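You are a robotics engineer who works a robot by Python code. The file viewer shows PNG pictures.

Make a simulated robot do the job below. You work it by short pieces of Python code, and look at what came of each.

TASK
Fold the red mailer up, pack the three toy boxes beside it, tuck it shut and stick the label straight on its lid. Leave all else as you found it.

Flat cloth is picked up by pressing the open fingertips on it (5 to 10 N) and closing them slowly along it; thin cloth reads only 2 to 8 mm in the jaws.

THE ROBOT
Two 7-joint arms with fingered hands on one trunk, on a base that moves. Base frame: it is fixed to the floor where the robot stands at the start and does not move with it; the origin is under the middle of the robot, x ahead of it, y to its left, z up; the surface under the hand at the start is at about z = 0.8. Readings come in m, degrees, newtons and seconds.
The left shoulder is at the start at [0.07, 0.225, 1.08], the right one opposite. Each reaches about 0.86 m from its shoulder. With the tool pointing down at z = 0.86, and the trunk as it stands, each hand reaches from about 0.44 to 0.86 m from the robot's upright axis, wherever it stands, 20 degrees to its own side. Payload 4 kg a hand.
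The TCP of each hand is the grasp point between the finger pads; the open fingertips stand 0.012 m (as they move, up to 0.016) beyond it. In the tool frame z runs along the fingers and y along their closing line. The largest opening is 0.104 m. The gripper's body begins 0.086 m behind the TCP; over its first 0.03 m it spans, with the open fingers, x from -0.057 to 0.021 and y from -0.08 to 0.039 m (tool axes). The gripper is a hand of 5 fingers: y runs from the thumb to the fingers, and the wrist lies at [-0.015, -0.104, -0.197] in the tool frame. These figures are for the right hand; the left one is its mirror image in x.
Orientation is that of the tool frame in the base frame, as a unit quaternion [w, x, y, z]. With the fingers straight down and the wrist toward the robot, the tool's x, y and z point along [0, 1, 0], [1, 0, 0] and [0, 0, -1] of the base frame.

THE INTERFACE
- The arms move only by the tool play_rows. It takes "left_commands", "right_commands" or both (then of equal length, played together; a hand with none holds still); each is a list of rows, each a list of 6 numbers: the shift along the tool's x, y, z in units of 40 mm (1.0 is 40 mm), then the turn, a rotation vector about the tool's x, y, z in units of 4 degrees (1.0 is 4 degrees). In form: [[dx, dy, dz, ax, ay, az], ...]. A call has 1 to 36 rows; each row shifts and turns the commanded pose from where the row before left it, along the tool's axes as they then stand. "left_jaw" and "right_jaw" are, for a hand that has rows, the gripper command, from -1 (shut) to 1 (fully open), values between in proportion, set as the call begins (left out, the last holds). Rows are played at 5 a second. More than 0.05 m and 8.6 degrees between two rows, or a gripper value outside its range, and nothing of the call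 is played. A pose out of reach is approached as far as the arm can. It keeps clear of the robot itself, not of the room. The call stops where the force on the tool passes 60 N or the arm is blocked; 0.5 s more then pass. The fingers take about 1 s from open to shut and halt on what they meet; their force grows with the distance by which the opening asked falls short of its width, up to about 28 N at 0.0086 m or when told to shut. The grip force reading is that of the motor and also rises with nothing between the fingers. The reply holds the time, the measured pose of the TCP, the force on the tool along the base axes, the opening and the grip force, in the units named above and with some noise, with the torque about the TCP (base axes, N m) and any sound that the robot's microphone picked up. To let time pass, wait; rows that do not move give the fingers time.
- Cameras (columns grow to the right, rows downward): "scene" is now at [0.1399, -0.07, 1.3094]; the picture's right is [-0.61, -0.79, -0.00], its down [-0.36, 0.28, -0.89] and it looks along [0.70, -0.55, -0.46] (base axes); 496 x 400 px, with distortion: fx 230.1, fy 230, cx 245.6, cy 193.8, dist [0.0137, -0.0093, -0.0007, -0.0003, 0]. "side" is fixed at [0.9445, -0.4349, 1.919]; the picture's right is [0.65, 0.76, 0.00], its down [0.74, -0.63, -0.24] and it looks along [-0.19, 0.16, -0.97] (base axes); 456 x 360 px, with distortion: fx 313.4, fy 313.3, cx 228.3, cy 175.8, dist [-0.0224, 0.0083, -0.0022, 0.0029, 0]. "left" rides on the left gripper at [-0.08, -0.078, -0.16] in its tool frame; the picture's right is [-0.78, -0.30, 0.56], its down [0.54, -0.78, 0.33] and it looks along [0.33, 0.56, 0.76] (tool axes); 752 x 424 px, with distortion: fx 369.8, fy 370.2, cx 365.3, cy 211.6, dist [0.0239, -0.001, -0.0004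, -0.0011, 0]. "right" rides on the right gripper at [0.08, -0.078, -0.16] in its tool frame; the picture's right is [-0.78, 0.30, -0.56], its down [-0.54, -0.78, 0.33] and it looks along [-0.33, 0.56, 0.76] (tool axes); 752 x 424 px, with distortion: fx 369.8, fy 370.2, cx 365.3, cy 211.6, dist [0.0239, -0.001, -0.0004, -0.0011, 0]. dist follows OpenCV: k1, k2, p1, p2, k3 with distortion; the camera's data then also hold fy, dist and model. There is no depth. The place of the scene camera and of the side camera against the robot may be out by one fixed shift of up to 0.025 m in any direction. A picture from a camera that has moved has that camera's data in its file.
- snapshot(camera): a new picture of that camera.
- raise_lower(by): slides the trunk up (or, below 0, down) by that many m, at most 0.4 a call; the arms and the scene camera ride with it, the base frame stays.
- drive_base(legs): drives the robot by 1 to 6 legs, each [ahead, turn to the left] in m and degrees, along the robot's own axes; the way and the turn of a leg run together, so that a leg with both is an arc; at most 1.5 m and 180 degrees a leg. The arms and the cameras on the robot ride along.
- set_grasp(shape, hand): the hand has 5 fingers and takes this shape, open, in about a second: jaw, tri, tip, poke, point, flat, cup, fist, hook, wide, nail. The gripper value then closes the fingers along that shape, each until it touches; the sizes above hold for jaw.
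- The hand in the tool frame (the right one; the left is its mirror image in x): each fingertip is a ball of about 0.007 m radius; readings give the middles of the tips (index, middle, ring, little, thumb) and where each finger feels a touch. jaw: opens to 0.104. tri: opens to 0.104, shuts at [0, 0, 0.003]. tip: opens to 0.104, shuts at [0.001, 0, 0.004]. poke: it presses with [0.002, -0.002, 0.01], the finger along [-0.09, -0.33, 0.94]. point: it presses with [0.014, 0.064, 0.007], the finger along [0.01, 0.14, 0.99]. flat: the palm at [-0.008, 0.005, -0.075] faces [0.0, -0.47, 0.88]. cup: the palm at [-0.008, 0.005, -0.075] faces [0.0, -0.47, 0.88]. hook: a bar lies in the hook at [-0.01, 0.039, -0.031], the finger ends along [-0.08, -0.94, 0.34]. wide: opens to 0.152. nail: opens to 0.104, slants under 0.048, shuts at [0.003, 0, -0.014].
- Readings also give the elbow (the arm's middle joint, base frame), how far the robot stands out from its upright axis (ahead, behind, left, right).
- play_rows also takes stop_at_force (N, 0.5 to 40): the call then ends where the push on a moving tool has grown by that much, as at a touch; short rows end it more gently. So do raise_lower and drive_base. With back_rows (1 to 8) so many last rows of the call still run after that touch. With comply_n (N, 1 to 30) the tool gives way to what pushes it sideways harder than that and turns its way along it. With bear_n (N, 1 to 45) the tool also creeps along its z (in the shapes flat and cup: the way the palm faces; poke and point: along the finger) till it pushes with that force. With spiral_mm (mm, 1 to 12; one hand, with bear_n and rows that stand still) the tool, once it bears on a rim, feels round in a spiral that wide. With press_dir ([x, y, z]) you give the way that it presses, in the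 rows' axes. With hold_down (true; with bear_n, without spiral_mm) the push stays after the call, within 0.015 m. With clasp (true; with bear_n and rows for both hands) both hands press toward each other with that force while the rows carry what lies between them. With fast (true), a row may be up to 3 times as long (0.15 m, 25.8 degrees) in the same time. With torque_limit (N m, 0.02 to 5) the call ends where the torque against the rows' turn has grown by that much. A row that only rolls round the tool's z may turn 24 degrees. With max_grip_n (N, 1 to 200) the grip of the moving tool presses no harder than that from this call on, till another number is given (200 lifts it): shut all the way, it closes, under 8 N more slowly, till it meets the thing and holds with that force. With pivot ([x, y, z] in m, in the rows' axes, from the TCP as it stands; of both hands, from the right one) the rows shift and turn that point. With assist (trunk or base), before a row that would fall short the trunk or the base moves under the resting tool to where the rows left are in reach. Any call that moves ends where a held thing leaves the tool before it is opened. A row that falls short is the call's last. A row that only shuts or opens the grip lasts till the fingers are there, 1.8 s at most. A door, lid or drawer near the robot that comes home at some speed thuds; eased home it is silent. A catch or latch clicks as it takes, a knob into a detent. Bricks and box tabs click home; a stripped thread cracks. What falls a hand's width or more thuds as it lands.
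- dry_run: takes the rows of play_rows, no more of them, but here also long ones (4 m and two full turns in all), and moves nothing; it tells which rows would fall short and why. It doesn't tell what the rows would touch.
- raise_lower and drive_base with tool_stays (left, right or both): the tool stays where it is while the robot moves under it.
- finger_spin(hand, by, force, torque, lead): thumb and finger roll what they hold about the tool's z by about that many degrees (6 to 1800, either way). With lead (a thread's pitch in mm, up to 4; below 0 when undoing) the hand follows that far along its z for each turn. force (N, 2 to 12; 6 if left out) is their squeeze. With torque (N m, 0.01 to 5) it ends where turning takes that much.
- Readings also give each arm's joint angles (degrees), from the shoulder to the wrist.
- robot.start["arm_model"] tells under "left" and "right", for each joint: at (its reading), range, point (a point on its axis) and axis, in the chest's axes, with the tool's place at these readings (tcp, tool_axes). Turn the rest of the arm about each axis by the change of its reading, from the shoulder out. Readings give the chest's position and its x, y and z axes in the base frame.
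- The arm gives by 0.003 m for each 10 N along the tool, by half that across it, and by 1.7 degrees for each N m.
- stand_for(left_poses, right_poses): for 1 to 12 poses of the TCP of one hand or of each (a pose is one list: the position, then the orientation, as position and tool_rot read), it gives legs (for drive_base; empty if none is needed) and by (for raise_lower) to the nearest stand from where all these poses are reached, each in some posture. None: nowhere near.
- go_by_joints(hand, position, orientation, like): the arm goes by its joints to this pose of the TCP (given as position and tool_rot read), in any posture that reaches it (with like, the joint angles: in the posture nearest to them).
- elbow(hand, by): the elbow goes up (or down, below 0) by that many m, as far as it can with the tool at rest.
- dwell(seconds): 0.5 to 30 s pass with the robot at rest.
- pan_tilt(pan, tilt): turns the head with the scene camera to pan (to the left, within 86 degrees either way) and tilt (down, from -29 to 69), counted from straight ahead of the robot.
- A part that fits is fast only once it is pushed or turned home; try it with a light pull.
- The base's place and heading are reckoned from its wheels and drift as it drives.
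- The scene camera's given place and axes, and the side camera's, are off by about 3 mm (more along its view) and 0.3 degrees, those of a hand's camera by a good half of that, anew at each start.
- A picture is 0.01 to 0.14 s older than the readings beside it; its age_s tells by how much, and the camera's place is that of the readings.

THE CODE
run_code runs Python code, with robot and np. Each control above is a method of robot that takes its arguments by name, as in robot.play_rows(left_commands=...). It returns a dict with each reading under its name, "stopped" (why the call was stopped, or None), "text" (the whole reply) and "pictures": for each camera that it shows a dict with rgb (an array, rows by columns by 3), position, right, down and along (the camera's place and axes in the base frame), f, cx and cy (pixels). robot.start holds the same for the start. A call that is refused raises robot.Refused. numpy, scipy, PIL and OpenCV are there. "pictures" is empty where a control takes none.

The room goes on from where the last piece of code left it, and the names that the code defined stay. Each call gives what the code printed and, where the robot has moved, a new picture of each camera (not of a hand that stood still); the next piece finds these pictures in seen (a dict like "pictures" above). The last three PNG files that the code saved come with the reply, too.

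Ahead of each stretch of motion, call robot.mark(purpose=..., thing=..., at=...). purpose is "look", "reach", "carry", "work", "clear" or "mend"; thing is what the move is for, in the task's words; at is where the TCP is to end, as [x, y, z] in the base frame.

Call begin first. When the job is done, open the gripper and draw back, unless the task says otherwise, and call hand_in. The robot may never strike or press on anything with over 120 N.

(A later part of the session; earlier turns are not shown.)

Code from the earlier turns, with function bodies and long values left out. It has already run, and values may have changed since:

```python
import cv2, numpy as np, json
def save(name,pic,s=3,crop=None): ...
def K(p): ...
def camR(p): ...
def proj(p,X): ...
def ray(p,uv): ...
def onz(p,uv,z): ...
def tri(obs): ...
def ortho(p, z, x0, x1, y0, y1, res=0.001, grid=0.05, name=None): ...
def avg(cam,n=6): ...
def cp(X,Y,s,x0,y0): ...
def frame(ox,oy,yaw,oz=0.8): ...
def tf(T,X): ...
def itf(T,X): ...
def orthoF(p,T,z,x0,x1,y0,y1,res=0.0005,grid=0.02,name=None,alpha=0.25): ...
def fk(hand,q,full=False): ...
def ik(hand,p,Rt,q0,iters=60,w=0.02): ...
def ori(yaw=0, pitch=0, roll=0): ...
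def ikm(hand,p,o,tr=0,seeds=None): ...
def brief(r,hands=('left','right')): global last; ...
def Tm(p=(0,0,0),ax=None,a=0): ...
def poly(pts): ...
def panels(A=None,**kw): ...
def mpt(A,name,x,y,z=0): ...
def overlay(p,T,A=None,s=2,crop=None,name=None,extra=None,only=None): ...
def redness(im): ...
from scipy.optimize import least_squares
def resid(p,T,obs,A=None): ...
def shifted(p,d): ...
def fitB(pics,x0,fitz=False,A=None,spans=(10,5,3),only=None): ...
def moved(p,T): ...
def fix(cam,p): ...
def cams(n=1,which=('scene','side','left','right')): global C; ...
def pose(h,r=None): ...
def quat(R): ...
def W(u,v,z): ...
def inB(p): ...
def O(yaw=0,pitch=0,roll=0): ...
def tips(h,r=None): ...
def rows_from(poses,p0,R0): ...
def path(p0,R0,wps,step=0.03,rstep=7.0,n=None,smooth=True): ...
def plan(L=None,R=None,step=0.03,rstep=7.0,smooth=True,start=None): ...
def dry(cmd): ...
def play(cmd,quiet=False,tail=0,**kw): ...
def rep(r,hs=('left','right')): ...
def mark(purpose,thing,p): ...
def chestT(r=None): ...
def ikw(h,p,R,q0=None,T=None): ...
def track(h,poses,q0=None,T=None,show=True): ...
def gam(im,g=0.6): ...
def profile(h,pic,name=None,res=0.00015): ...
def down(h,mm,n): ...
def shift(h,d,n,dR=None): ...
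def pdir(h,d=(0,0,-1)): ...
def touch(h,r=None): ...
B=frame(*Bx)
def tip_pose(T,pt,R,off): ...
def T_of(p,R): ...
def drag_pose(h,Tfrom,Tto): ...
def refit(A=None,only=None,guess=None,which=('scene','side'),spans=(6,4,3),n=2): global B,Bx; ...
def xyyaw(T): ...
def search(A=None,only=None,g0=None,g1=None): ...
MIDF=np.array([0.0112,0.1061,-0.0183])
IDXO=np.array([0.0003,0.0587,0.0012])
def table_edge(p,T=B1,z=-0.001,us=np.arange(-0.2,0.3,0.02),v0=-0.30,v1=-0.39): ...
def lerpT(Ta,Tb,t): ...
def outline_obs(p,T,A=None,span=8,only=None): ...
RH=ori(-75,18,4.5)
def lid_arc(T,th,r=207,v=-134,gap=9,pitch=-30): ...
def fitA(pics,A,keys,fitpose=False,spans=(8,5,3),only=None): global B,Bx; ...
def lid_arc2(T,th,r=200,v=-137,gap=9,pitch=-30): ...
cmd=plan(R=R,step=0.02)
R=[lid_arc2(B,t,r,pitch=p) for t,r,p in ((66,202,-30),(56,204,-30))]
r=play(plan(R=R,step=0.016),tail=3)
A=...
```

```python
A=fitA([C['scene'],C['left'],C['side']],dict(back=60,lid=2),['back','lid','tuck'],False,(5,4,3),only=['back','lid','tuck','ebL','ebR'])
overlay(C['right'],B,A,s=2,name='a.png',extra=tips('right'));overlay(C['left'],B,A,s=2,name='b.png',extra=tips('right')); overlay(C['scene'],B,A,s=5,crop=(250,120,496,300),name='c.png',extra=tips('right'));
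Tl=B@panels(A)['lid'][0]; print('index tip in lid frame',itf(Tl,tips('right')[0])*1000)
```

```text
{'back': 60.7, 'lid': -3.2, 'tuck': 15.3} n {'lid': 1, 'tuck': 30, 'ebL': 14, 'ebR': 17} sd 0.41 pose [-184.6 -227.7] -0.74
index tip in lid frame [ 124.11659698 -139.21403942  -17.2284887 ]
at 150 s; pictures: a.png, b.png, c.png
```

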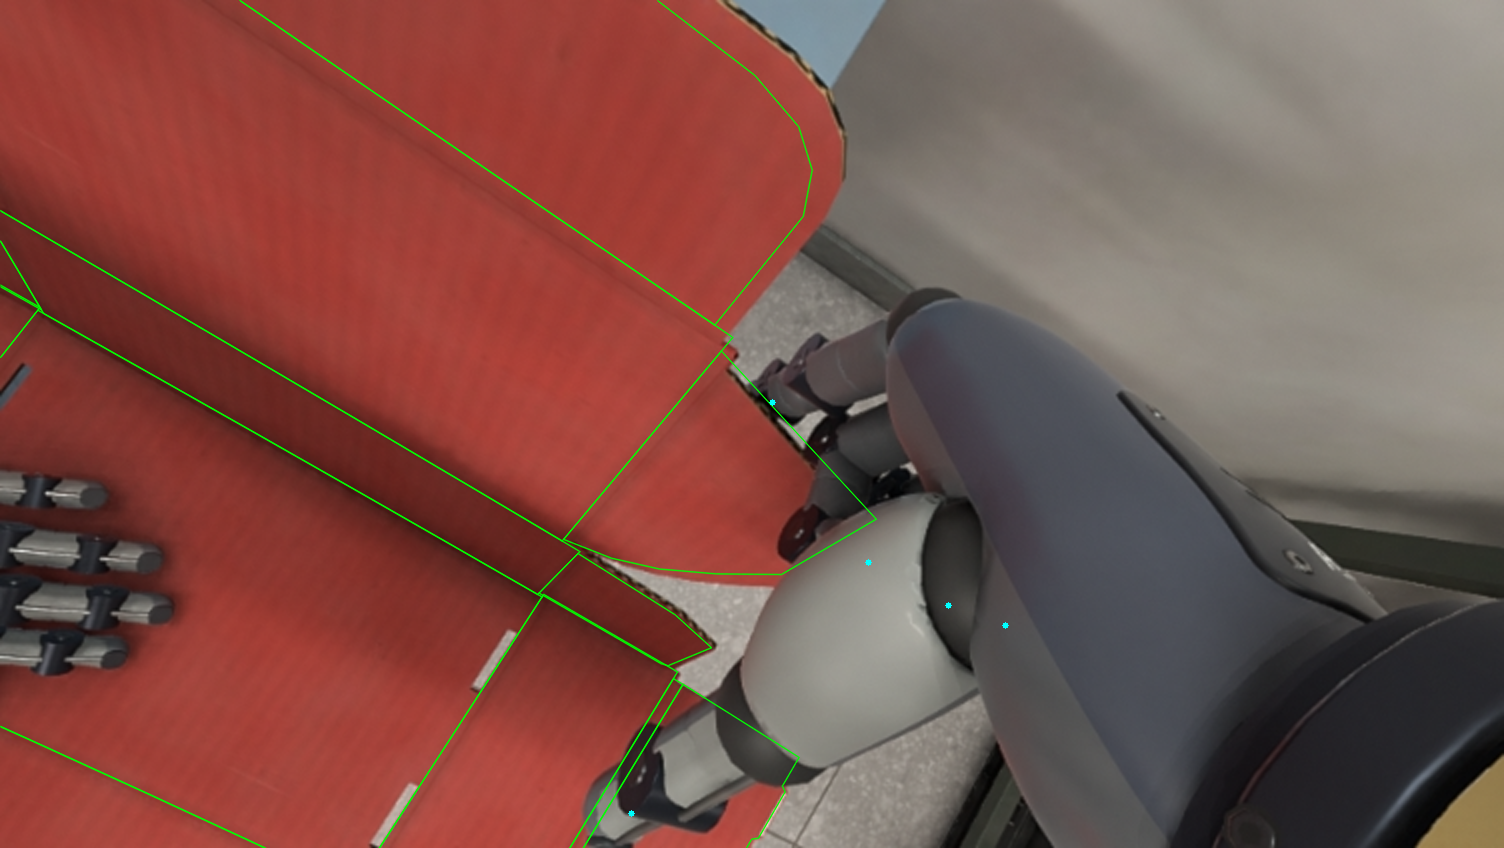

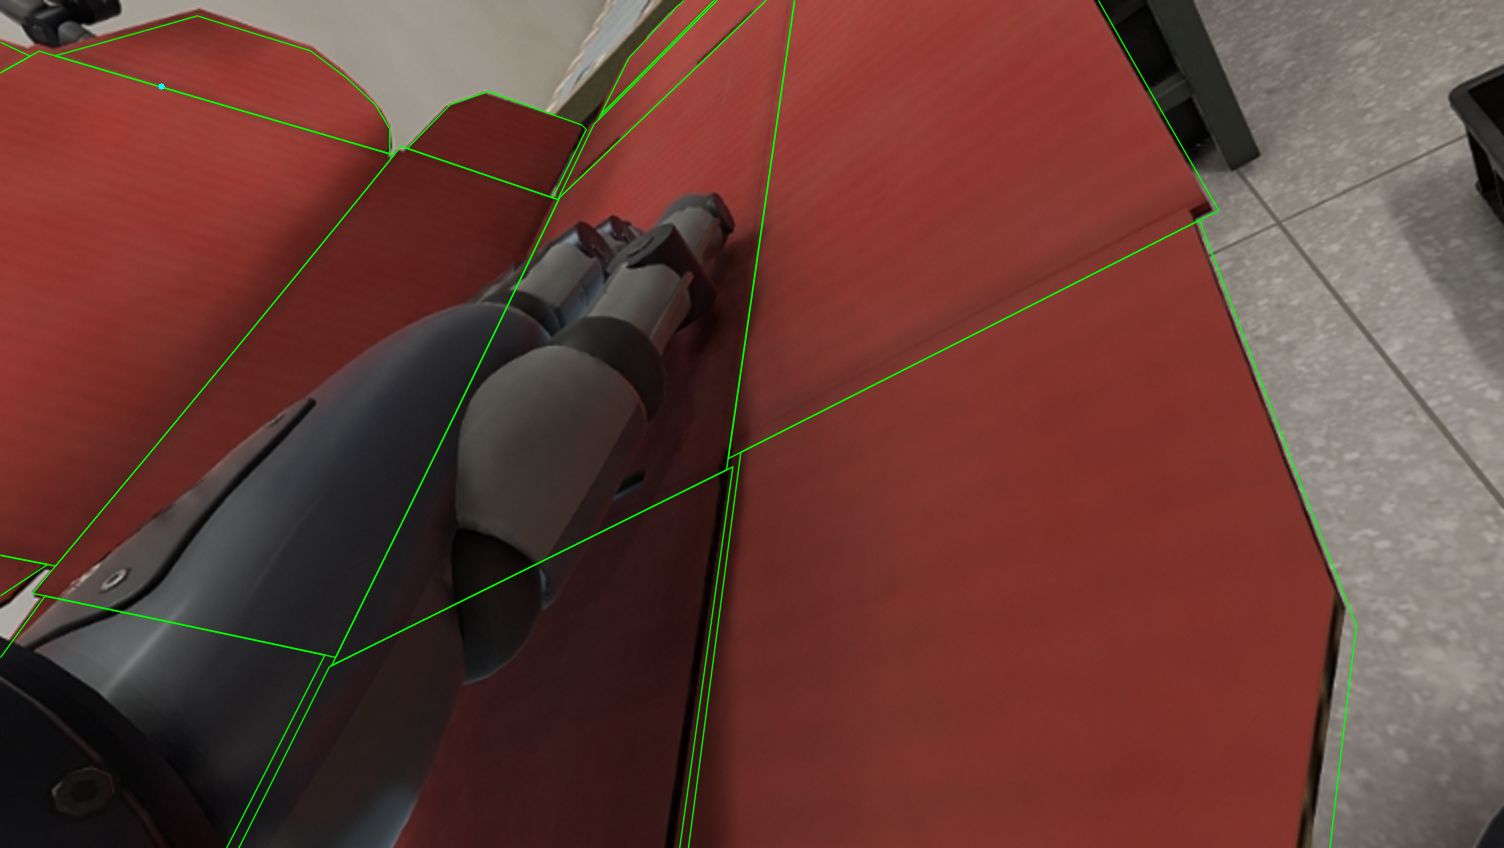

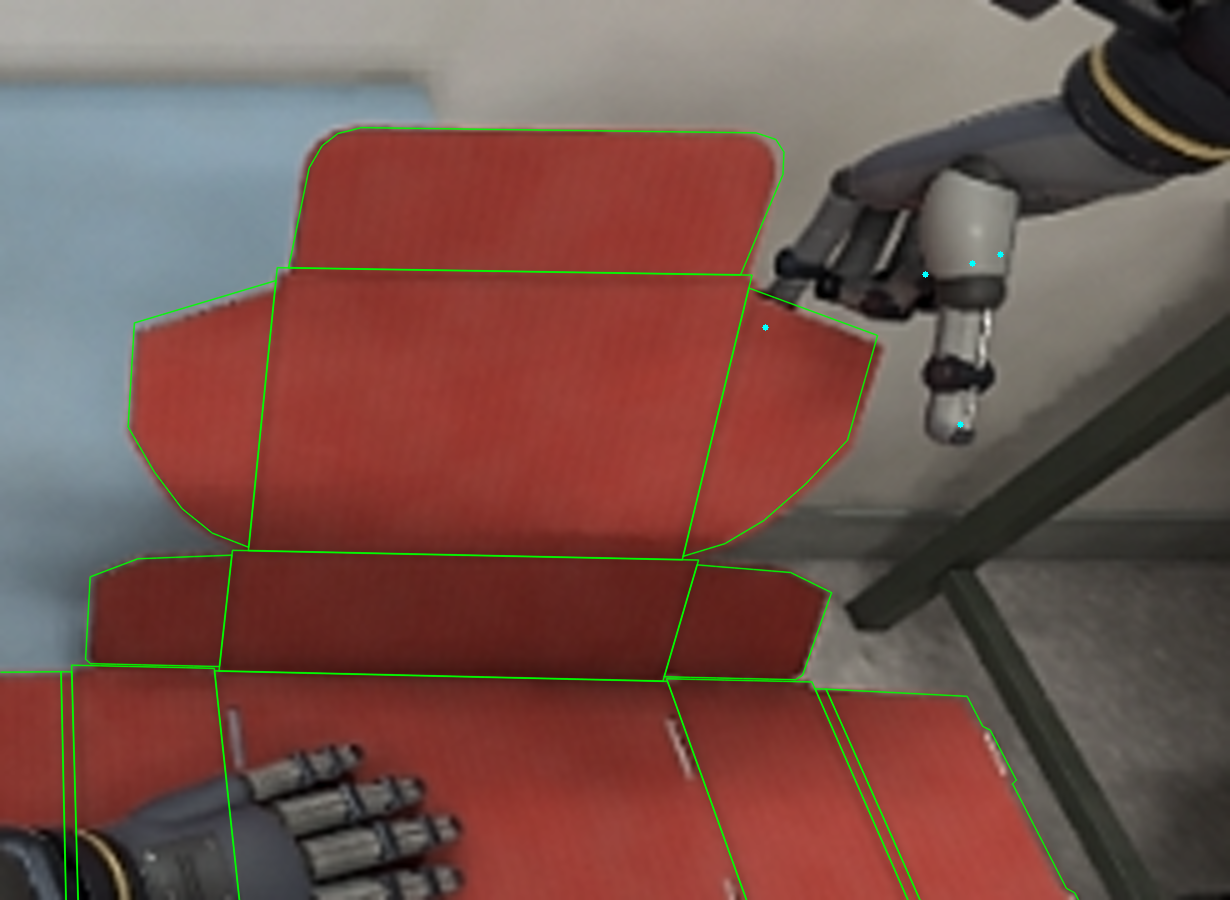

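```python
mark('reach','red mailer left flap',tip_pose(B,(5,224,6),RH,MIDF)[0])
pl,Rl=pose('left')
L=[(pl+[0,0,0.022],Rl),tip_pose(B,(5,200,26),RH,MIDF),tip_pose(B,(8,224,11),RH,MIDF)]
cmd=plan(L=L,step=0.03); r=dry(cmd)
if 'fall short' not in r['text']:
    r=play(cmd)
    r=play(down('left',5,2),bear_n=10,press_dir=pdir('left'),tail=3,hold_down=True); print([inB(t).tolist() for t in tips('left')])
    mark('work','red mailer back wall',lid_arc2(B,165)[0])
    R=[lid_arc2(B,t,r,pitch=p) for t,r,p in ((70,200,-30),(90,200,-30),(105,198,-32),(120,195,-35),(135,190,-38),(150,184,-35),(165,180,-30))]
    cmd=plan(R=R,step=0.024); r=dry(cmd)
    if 'fall short' not in r['text']:
        r=play(cmd,tail=4); cams(1); Cover=dict(C)
        overlay(C['right'],B,dict(back=163,lid=3),s=2,name='a.png',extra=tips('right')); overlay(C['left'],B,dict(back=163,lid=3),s=2,name='b.png');
```

```text
dry 8 : every row is in reach
left fingertips at the last pose, as now bent (base frame): [[0.484, -0.563, 0.811], [0.51, -0.565, 0.811], [0.526, -0.549, 0.814], [0.538, -0.518, 0.822], [0.441, -0.534, 0.819]]
t 153.7 stopped: None base [0.1768, -0.6, 8.2] chest z 1.2361
  > left joints allow a turn about the tool's z of: [20.0, -90.0]
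  left tcp [-23.1 318.3 -38.3] F [-0.1  0.4  0.3] w 0.0962 g 0.1 idx [-16.6 230.9  10.8] thumb [-56.8 265.7  18.5] q [ 23  56 -79 117  48 -16 -21] elb [-181.  722.  252.]
t 155.6 stopped: None base [0.1768, -0.6, 8.2] chest z 1.2371
  > left_mean force: [-0.5, 2.87, 7.65]
  > left_still pressing with: 10
  > left_touch: [[-0.0119, 0.0963, -0.0224], [0.0117, 0.107, -0.0172], [0.0322, 0.095, -0.0198], -, -]
  > right_mean force: [-0.23, -0.3, 0.04]
  > left joints allow a turn about the tool's z of: [10.0, -80.0]
  left tcp [-23.1 315.1 -47.3] F [-0.3  2.   8.2] w 0.0 g 0.2 idx [-16.3 227.9   6.3] thumb [-57.2 264.2  10.8] q [ 24  55 -82 114  50 -12 -23] elb [-178.  722.  251.]
[[-16.3, 227.9, 6.3], [9.1, 223.7, 7.3], [27.4, 239.0, 7.0], [41.1, 268.8, 14.7], [-57.2, 264.2, 10.8]]
dry 16 : every row is in reach
right fingertips at the last pose, as now bent (base frame): [[0.453, -0.937, 0.858], [0.428, -0.962, 0.929], [0.431, -0.979, 0.935], [0.435, -0.991, 0.939], [0.355, -0.96, 0.916]]
t 160.8 stopped: None base [0.1768, -0.6, 8.2] chest z 1.237
  > left_mean force: [-0.1, -0.27, 9.9]
  > left_still pressing with: 10
  > left_touch: [[-0.0122, 0.0952, -0.0207], [0.0099, 0.1057, -0.0157], -, -, -]
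  > right_mean force: [0.65, 0.32, 1.91]
  > right_touch: [[0.0042, 0.065, 0.0066], -, -, -, -]
  > right joints allow a turn about the tool's z of: [20.0, 0.0]
  right tcp [-143.6 -142.7   88.6] F [1.  0.3 1.9] w 0.1036 g 0.0 idx [ -94.7 -138.2   56.7] thumb [-196.4 -148.1  115.9] q [ 26 116 -80 138  74 -27  31] elb [-294. -300.  553.]
at 161 s; pictures: scene, right, left, side, a.png, b.png
```

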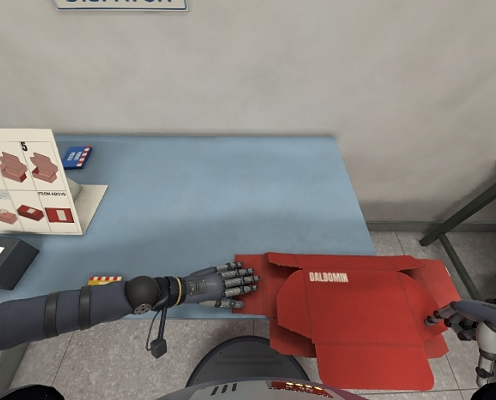

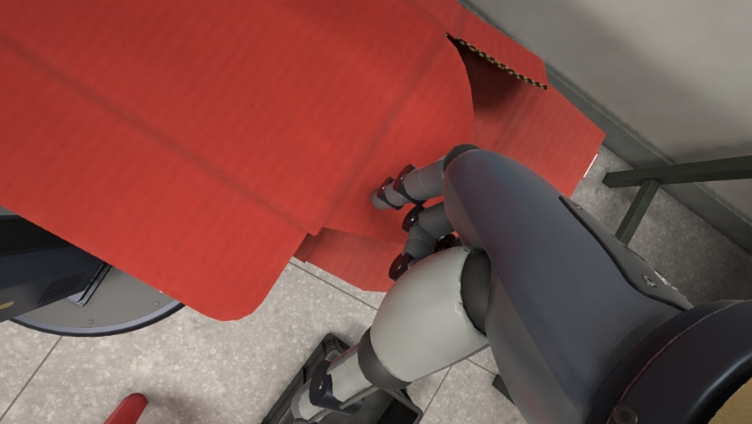

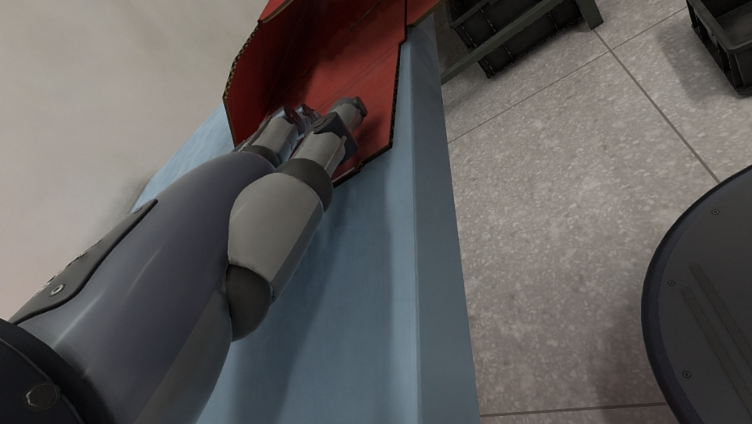

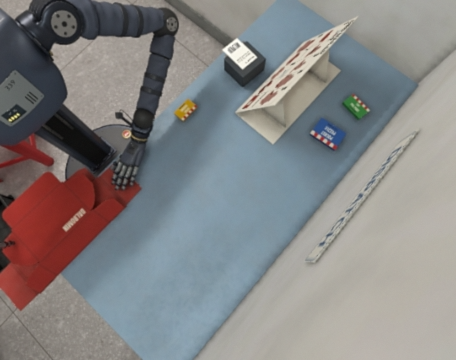

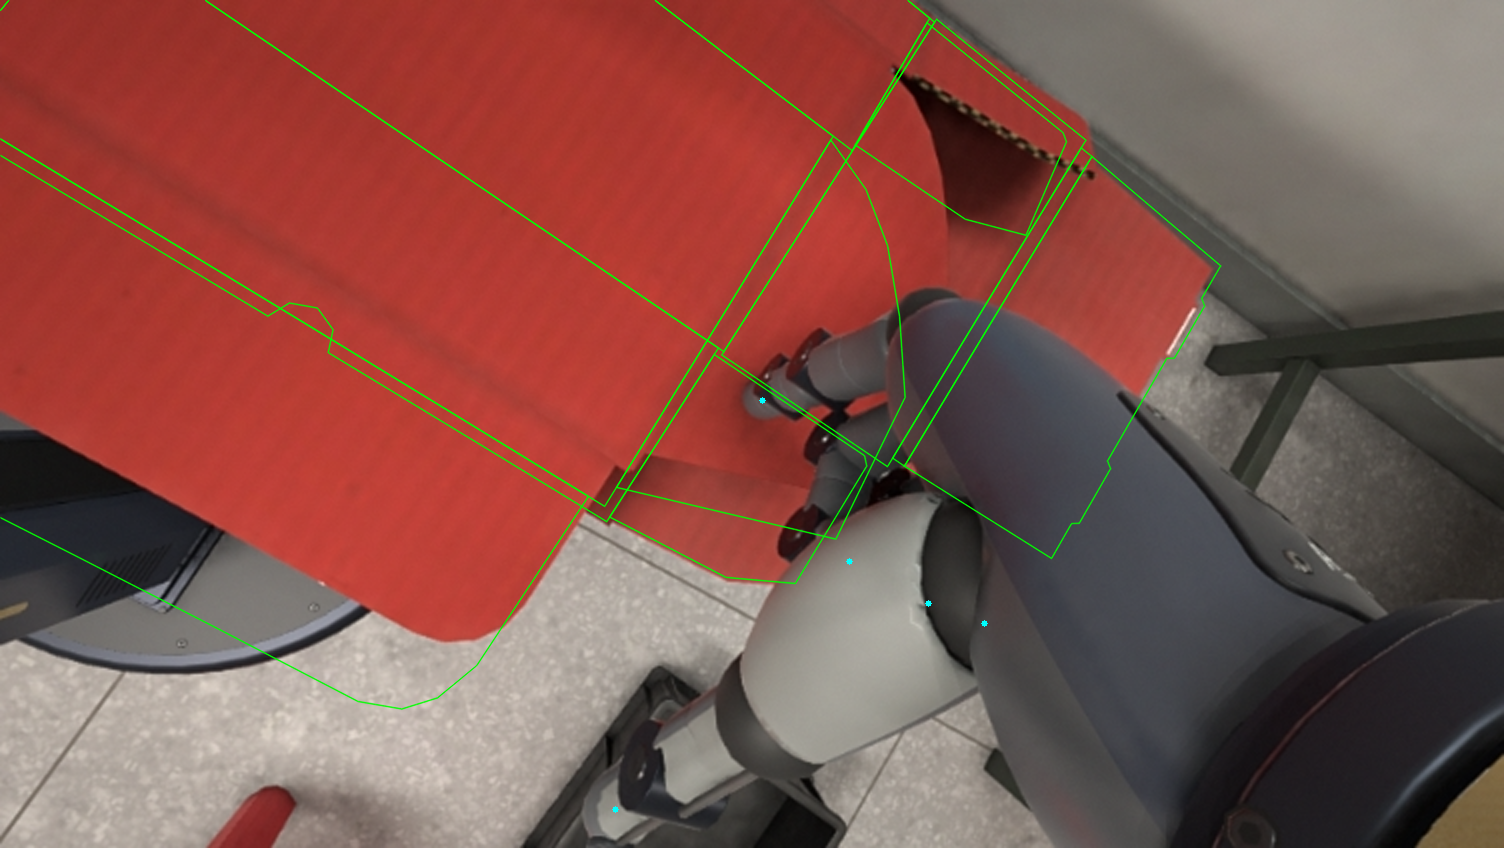

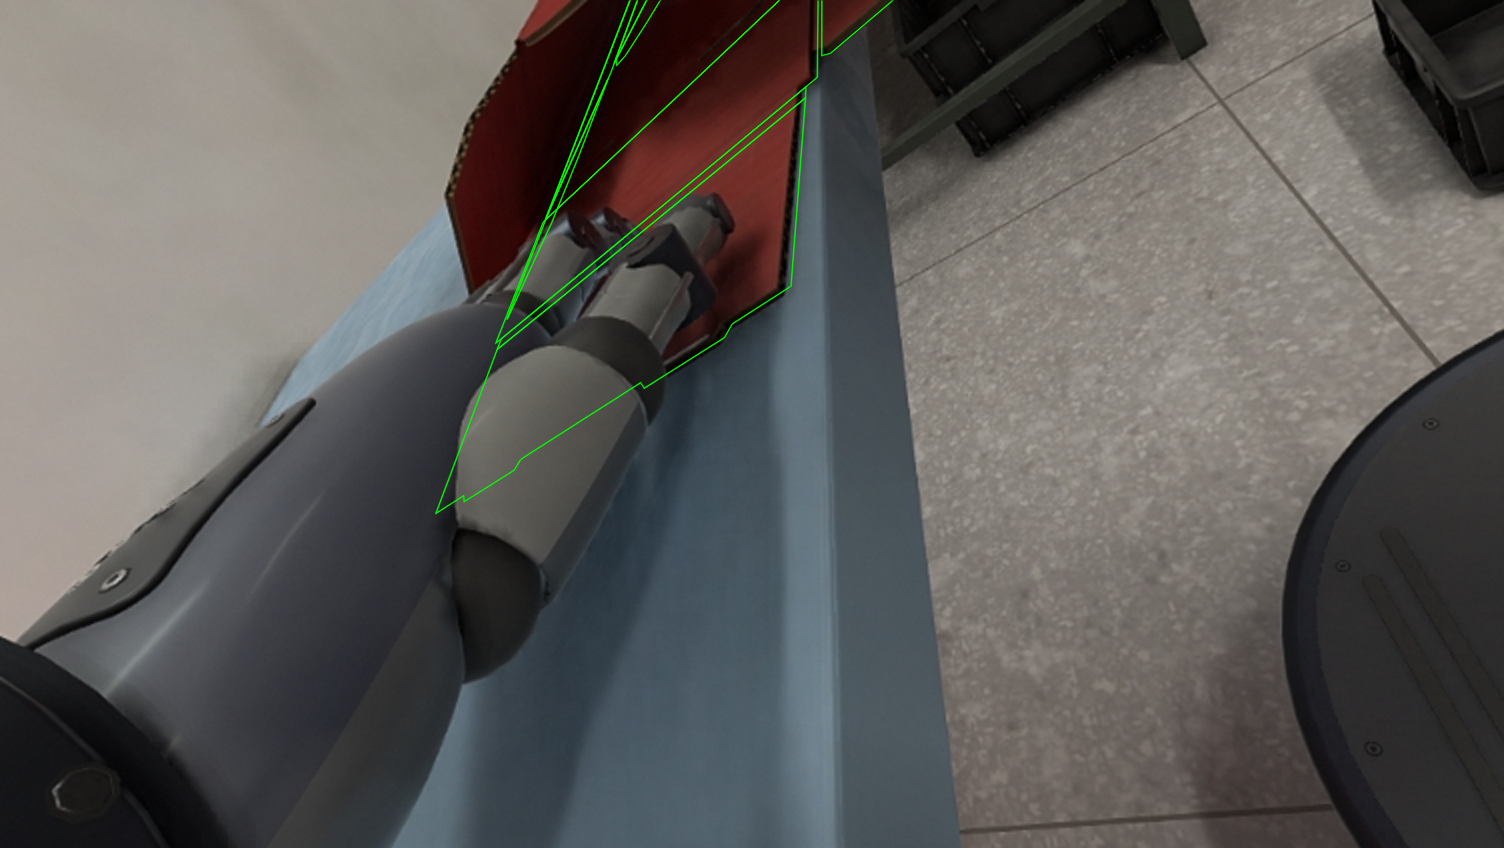

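```python
def pick_fit(obs,A,keys):
    # obs: (picture, panel, x, y, (col,row))
    def f(y):
        a=dict(A);a.update(zip(keys,y)); pn=panels(a)
        return np.concatenate([proj(p,tf(B@pn[k][0],np.array([x,yy,0])/1000))[0]-uv for p,k,x,yy,uv in obs])
    s=least_squares(f,[A.get(k,0) for k in keys]); a=dict(A);a.update(zip(keys,s.x.round(1).tolist())); print({k:a[k] for k in keys},s.fun.round(1)); return a
A=pick_fit([(C['right'],'ebR',60,-75,(546,88)),(C['right'],'back',78.5,-123,(448,35)),(C['right'],'lid',155.5,-114.5,(317,235)),(C['left'],'ebL',60,75,(224,96)),(C['left'],'back',78.5,123,(259,21))],dict(back=135,lid=40),['back','lid'])
overlay(C['right'],B,A,s=2,name='a.png',extra=tips('right')); overlay(C['left'],B,A,s=2,name='b.png');
```

```text
{'back': 135.9, 'lid': 39.0} [-3.5  4.1 10.  -1.8 -0.5 -3.   9.7  2.9 -1.8 -0.6]
at 161 s; pictures: a.png, b.png
```

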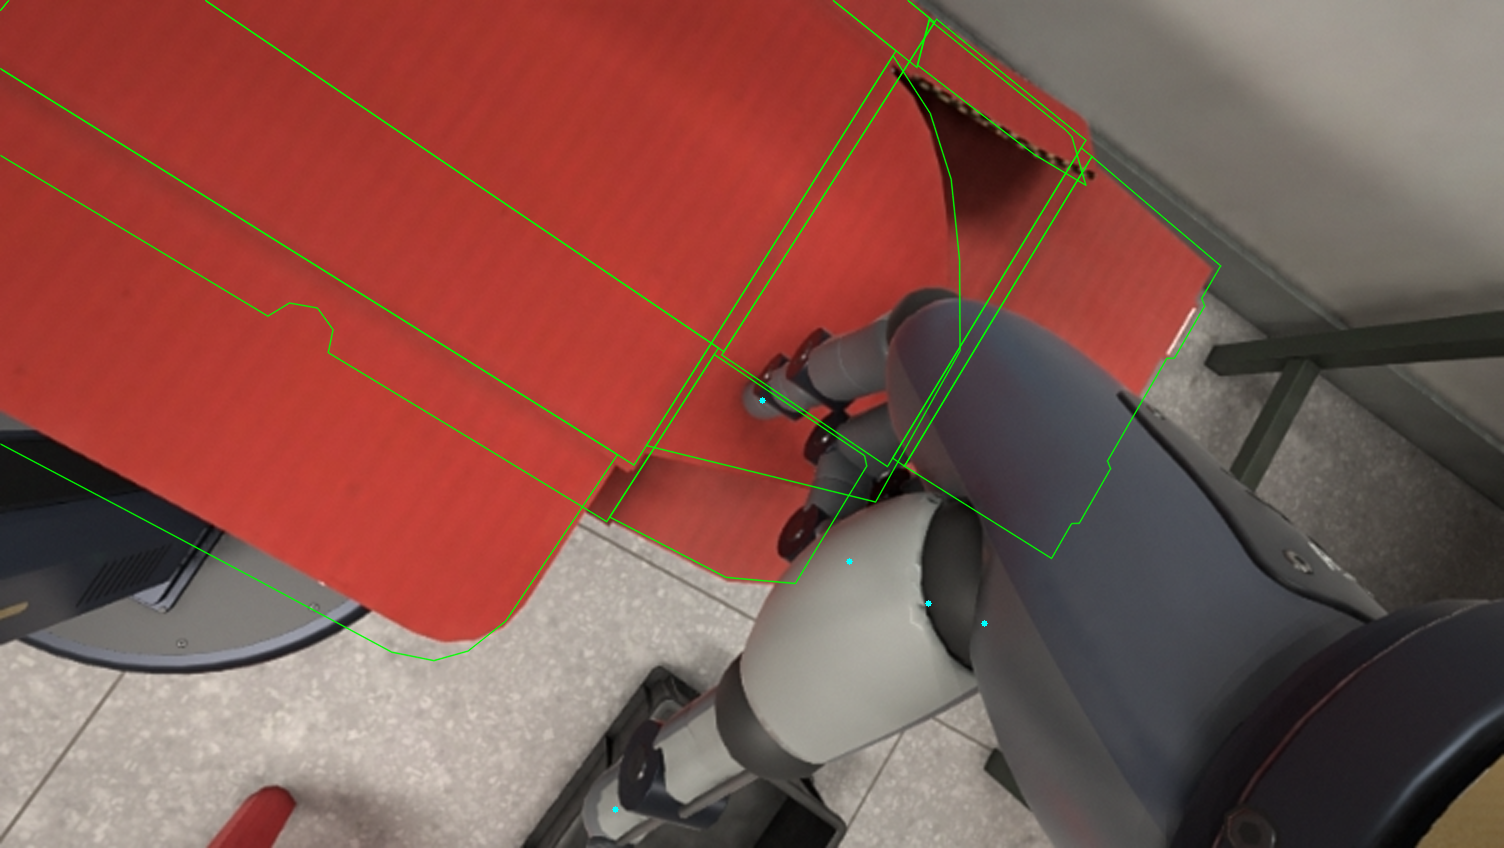

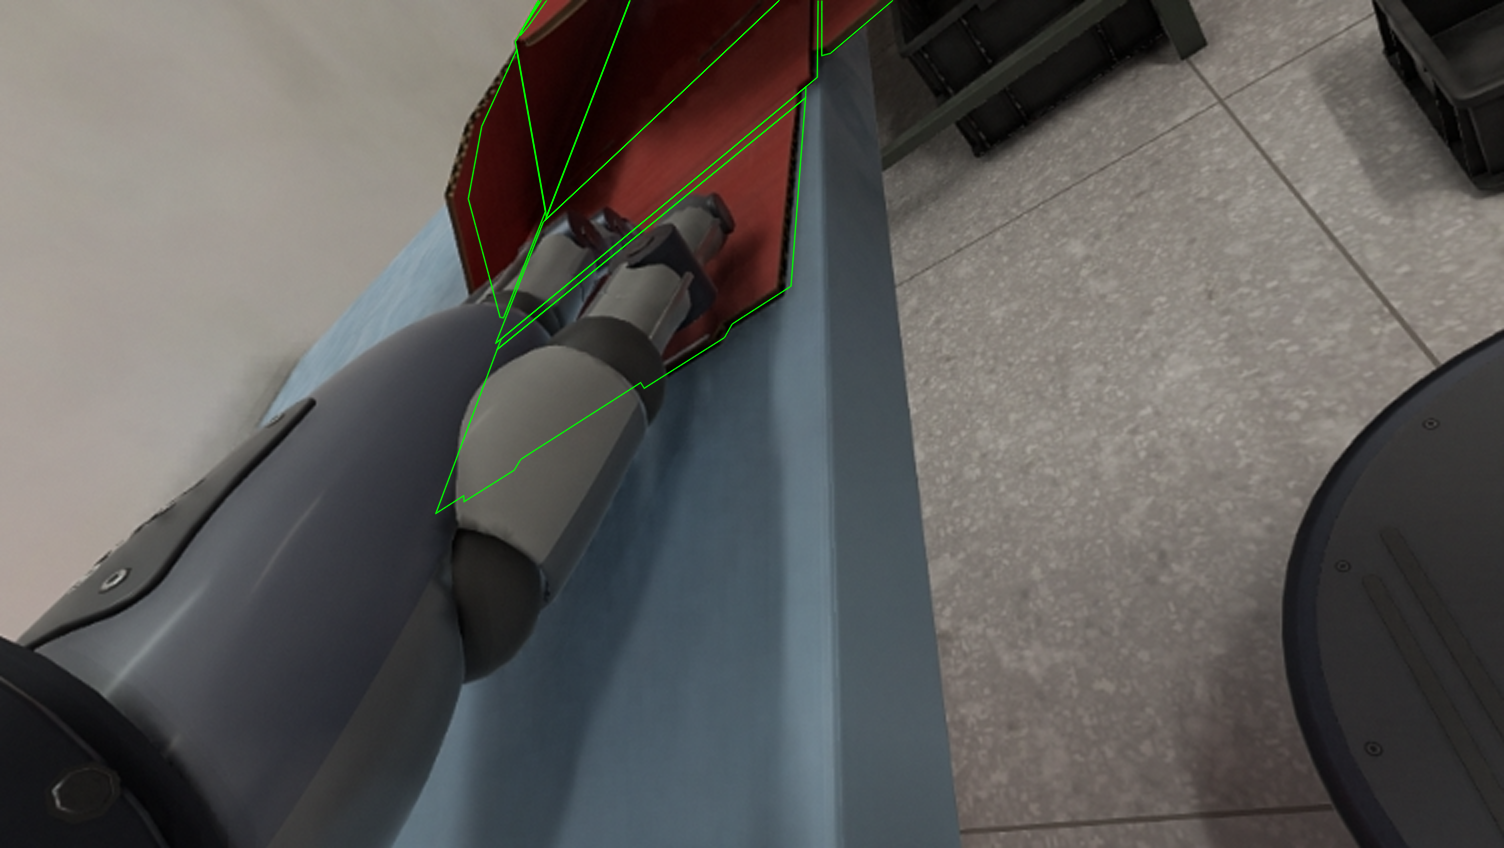

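```python
for s_ in (4,8,8):
    r=robot.dwell(seconds=s_); print(r['clock'],r['right_mean force'] if 'right_mean force' in r else r['right_wrist_force'], r.get('right_touch'))
last=r
mark('clear','red mailer back wall',lid_arc2(B,66)[0])
R=[lid_arc2(B,t,r,pitch=p) for t,r,p in ((150,184,-35),(135,188,-38),(120,190,-35),(105,193,-32),(90,196,-30),(70,200,-30))]
r=play(plan(R=R,step=0.024),tail=3); cams(2)
```

```text
164.8 [0.14, -0.01, 1.57] [[0.0027, 0.0537, 0.0115], None, None, None, None]
173.2 [-0.2, -0.07, 1.63] [[0.0015, 0.0556, 0.0098], None, None, None, None]
181.6 [-0.03, -0.22, 1.54] [[0.0025, 0.0534, 0.0117], None, None, None, None]
t 185.9 stopped: None base [0.1768, -0.6, 8.2] chest z 1.237
  > left_mean force: [-0.04, 1.21, 9.66]
  > left_still pressing with: 10
  > left_touch: [[-0.0122, 0.0946, -0.0196], [0.0108, 0.1037, -0.0151], -, -, -]
  > right_mean force: [0.71, -0.22, 0.17]
  > right joints allow a turn about the tool's z of: [140.0, -100.0]
  right tcp [ 107.2 -142.7  214.3] F [-0.2 -0.3  0.8] w 0.0991 g 0.1 idx [ 156.8 -137.5  184.4] thumb [  54.4 -148.   241.5] q [ 35  73 -26 106  86 -93  26] elb [-169. -304.  361.]
at 186 s; pictures: scene, right, left, side
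```

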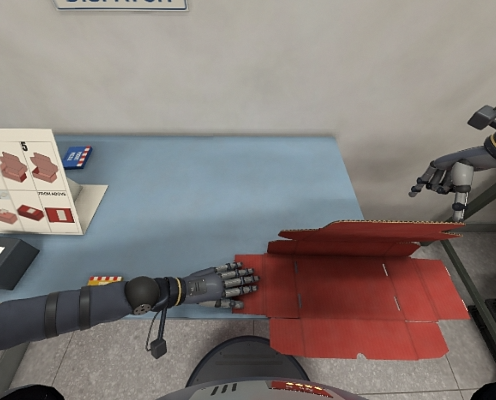

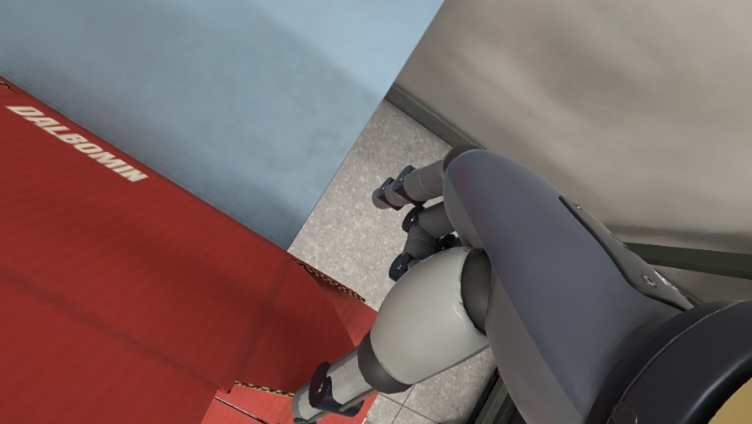

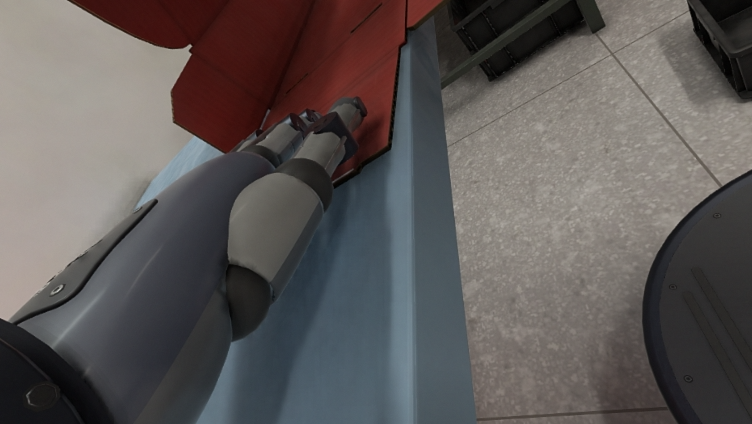

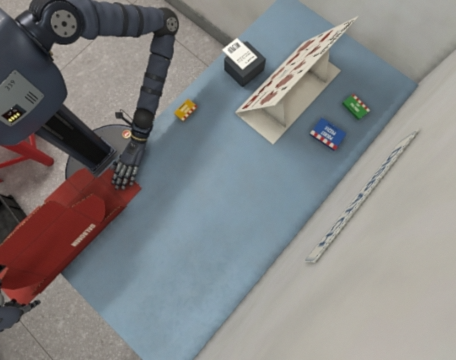

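```python
A=pick_fit([(C['left'],'ebL',60,75,(172,91)),(C['left'],'back',78.5,123,(192,53)),(C['right'],'lid',155.5,-114.5,(226,392)),(C['right'],'ebR',60,-75,(364,300))],dict(back=75,lid=30),['back','lid'])
A=fitA([C['scene'],C['left'],C['side'],C['right']],A,['back','lid'],True,(5,4,3))
overlay(C['right'],B,A,s=2,name='a.png',extra=tips('right')); overlay(C['left'],B,A,s=2,name='b.png'); overlay(C['scene'],B,A,s=4,crop=(220,140,496,380),name='c.png');
```

```text
{'back': 89.5, 'lid': 17.1} [ 8.  25.1  2.8 -7.1 -1.5 -1.  -1.6  4.2]
{'back': 84.1, 'lid': 25.4} n {'front': 45, 'lid': 27, 'tuck': 23, 'oL': 8, 'iL': 22, 'efR': 12, 'ebR': 27, 'iR': 33, 'base': 30, 'back': 73, 'efL': 5, 'ebL': 11, 'oR': 8} sd 0.43 pose [-185.7 -224.5] -0.74
at 186 s; pictures: a.png, b.png, c.png
```

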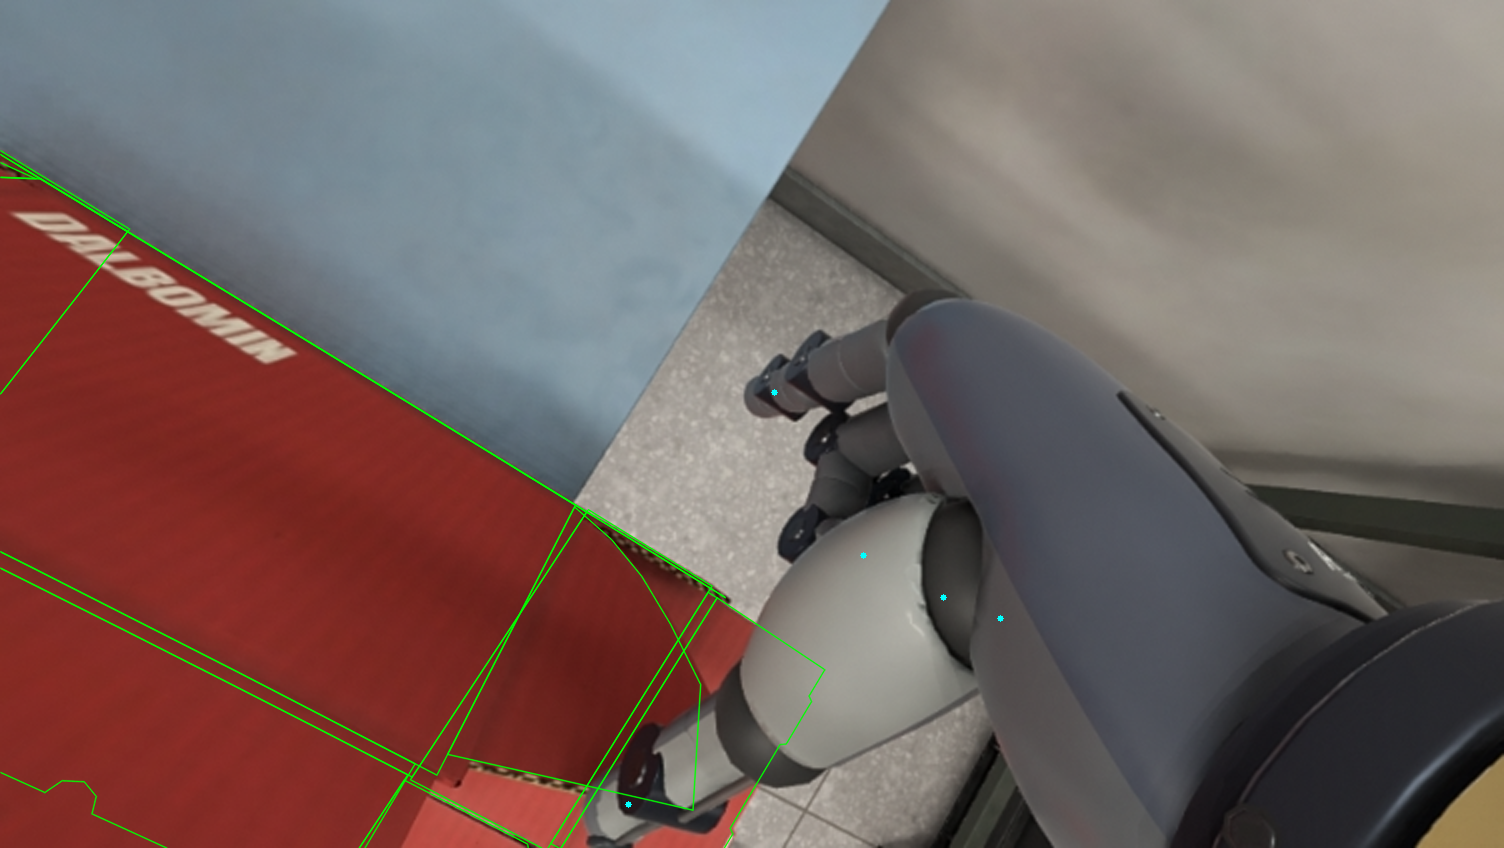

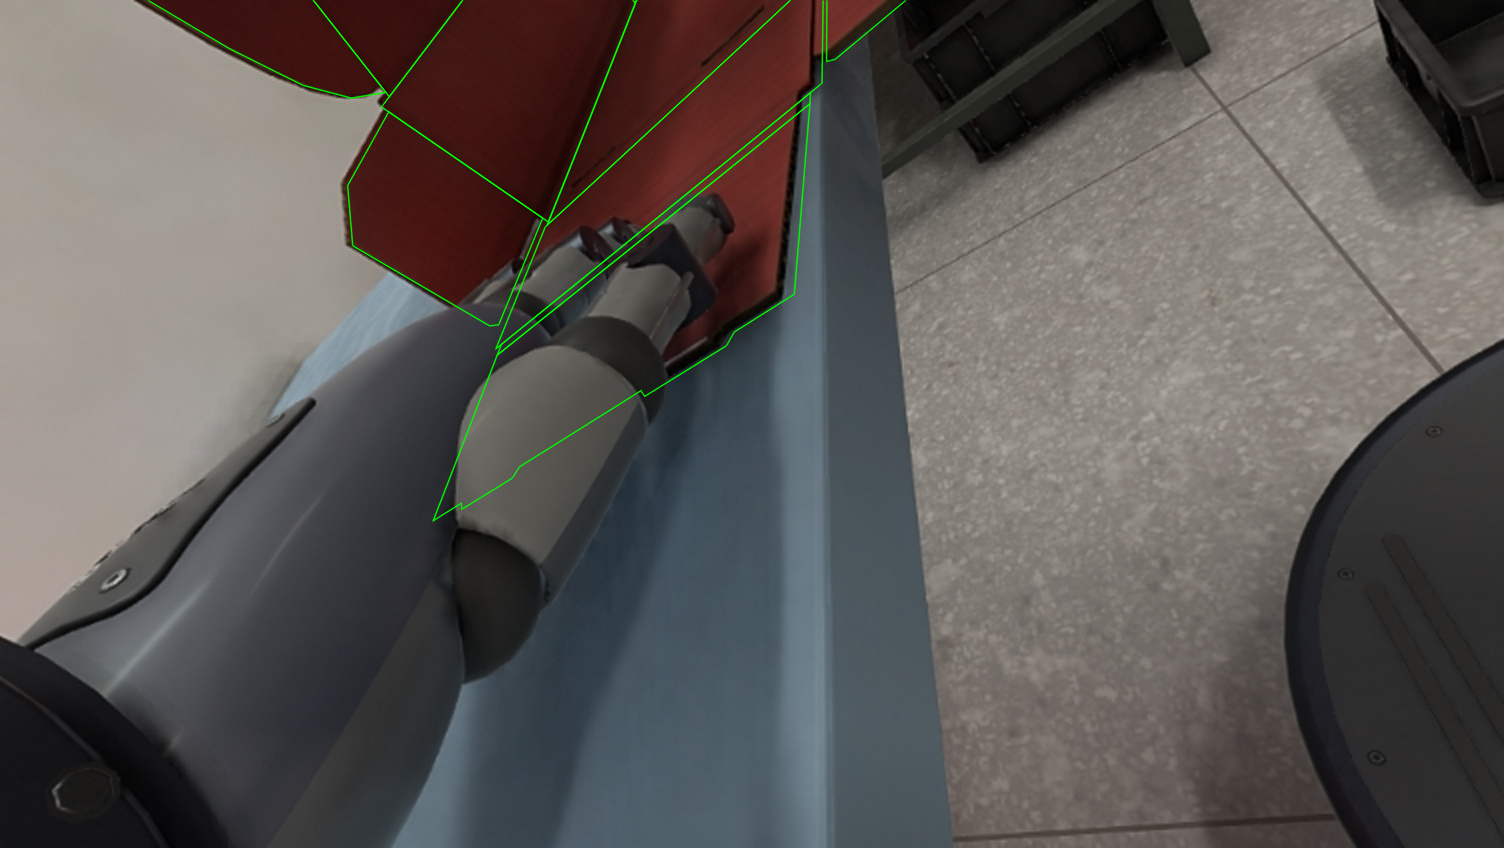

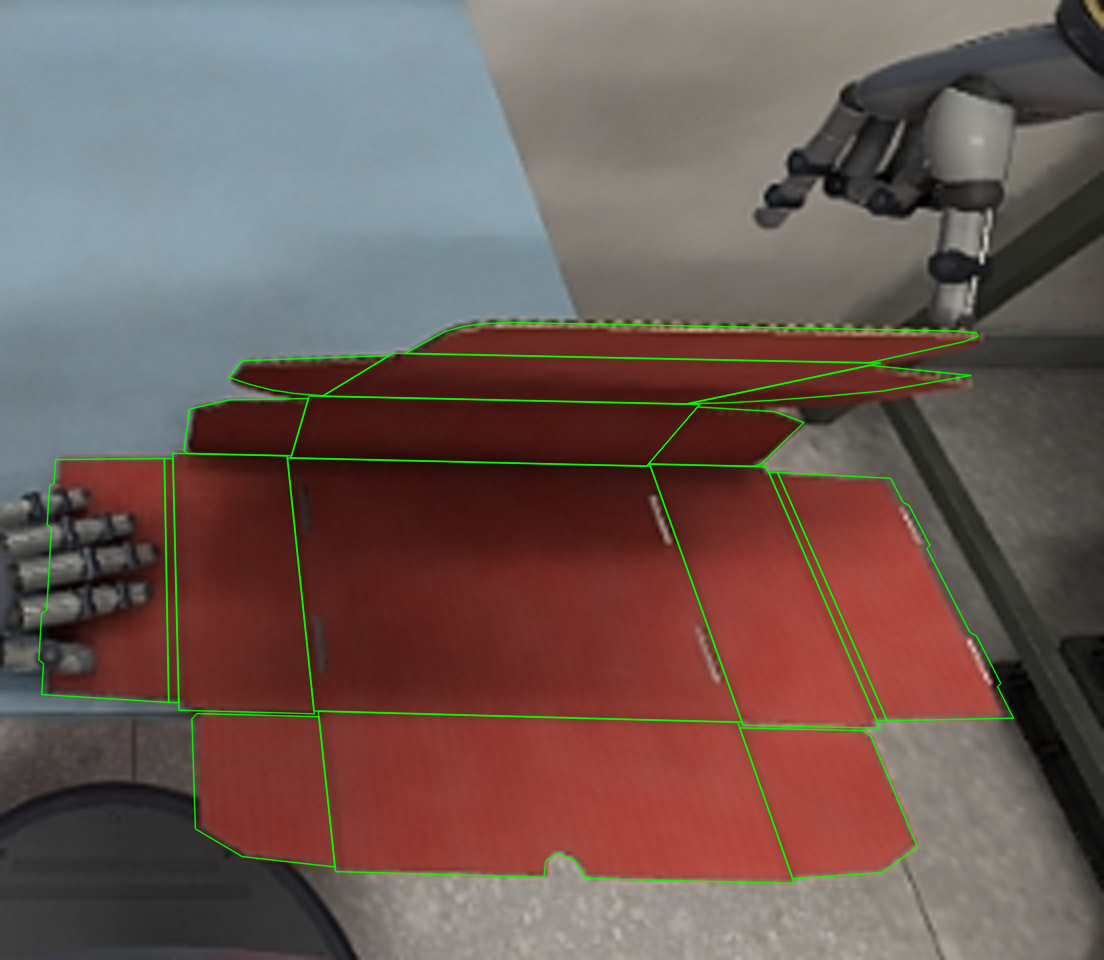

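```python
A0=dict(A); A=dict(back=84,lid=25)
mark('reach','red mailer floor panel',W(14,72,-4))
pl,Rl=pose('left')
cmd=plan(L=[(pl+[0,0,0.035],Rl),(W(-35,200,45),O(-90))],step=0.03); r=dry(cmd)
if 'fall short' not in r['text']:
    r=play(cmd)
    r=robot.set_grasp(shape='nail',hand='left'); rep(r,['left'])
    cmd=plan(L=[(W(-33,95,28),O(-90)),(W(-10,74,14),O(-90)),(W(12,72,3),O(-90))],step=0.02); r=dry(cmd)
    if 'fall short' not in r['text']:
        r=play(cmd,left_jaw=-0.35,tail=1); cams(2)
        A=fitA([C['scene'],C['side'],C['right']],dict(back=78,lid=24),['back','lid'],False,(8,5,3),only=['back','lid','tuck','ebL','ebR'])
        overlay(C['scene'],B,A,s=4,crop=(180,140,496,380),name='c.png');
```

```text
dry 6 : every row is in reach
left fingertips at the last pose, as now bent (base frame): [[0.469, -0.69, 0.856], [0.493, -0.697, 0.85], [0.514, -0.687, 0.854], [0.534, -0.663, 0.867], [0.436, -0.656, 0.88]]
t 187.7 stopped: None base [0.1768, -0.6, 8.3] chest z 1.2361
  > left joints allow a turn about the tool's z of: [200.0, -120.0]
  left tcp [-35.4 200.7  32.4] F [0.3 0.7 0.3] w 0.0 g 0.1 idx [-47.8 104.5  52.6] thumb [-76.6 142.1  77. ] q [ 40  29 -80 121  49 -63  -8] elb [-67. 602. 207.]
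t 188.6 stopped: None base [0.1768, -0.6, 8.2] chest z 1.2374
  left tcp [-35.8 200.   31.9] F [-0.8 -0.5 -0.3] w 0.0999 g 0.1 idx [-35.9 139.9  27.6] thumb [-44.2 252.5  29.7] q [ 40  29 -80 121  49 -62  -8] elb [-66. 604. 209.]
dry 9 : every row is in reach
left fingertips at the last pose, as now bent (base frame): [[0.54, -0.772, 0.803], [0.541, -0.71, 0.85], [0.557, -0.704, 0.854], [0.567, -0.701, 0.859], [0.517, -0.662, 0.802]]
t 191.0 stopped: None base [0.1768, -0.6, 8.2] chest z 1.2374
  > left joints allow a turn about the tool's z of: [80.0, -70.0]
  left tcp [12.6 72.5  3.8] F [-0.1  0.1  0.4] w 0.0345 g 0.2 idx [10.7 48.3 17.6] thumb [10.3 97.6 20.1] q [ 41   7 -80  95  49 -58 -11] elb [-40. 482. 190.]
{'back': 78.9, 'lid': 24.3} n {'lid': 29, 'tuck': 26, 'ebR': 24, 'back': 36, 'ebL': 1} sd 0.39 pose [-185.7 -224.5] -0.74
at 191 s; pictures: scene, left, side, c.png
```

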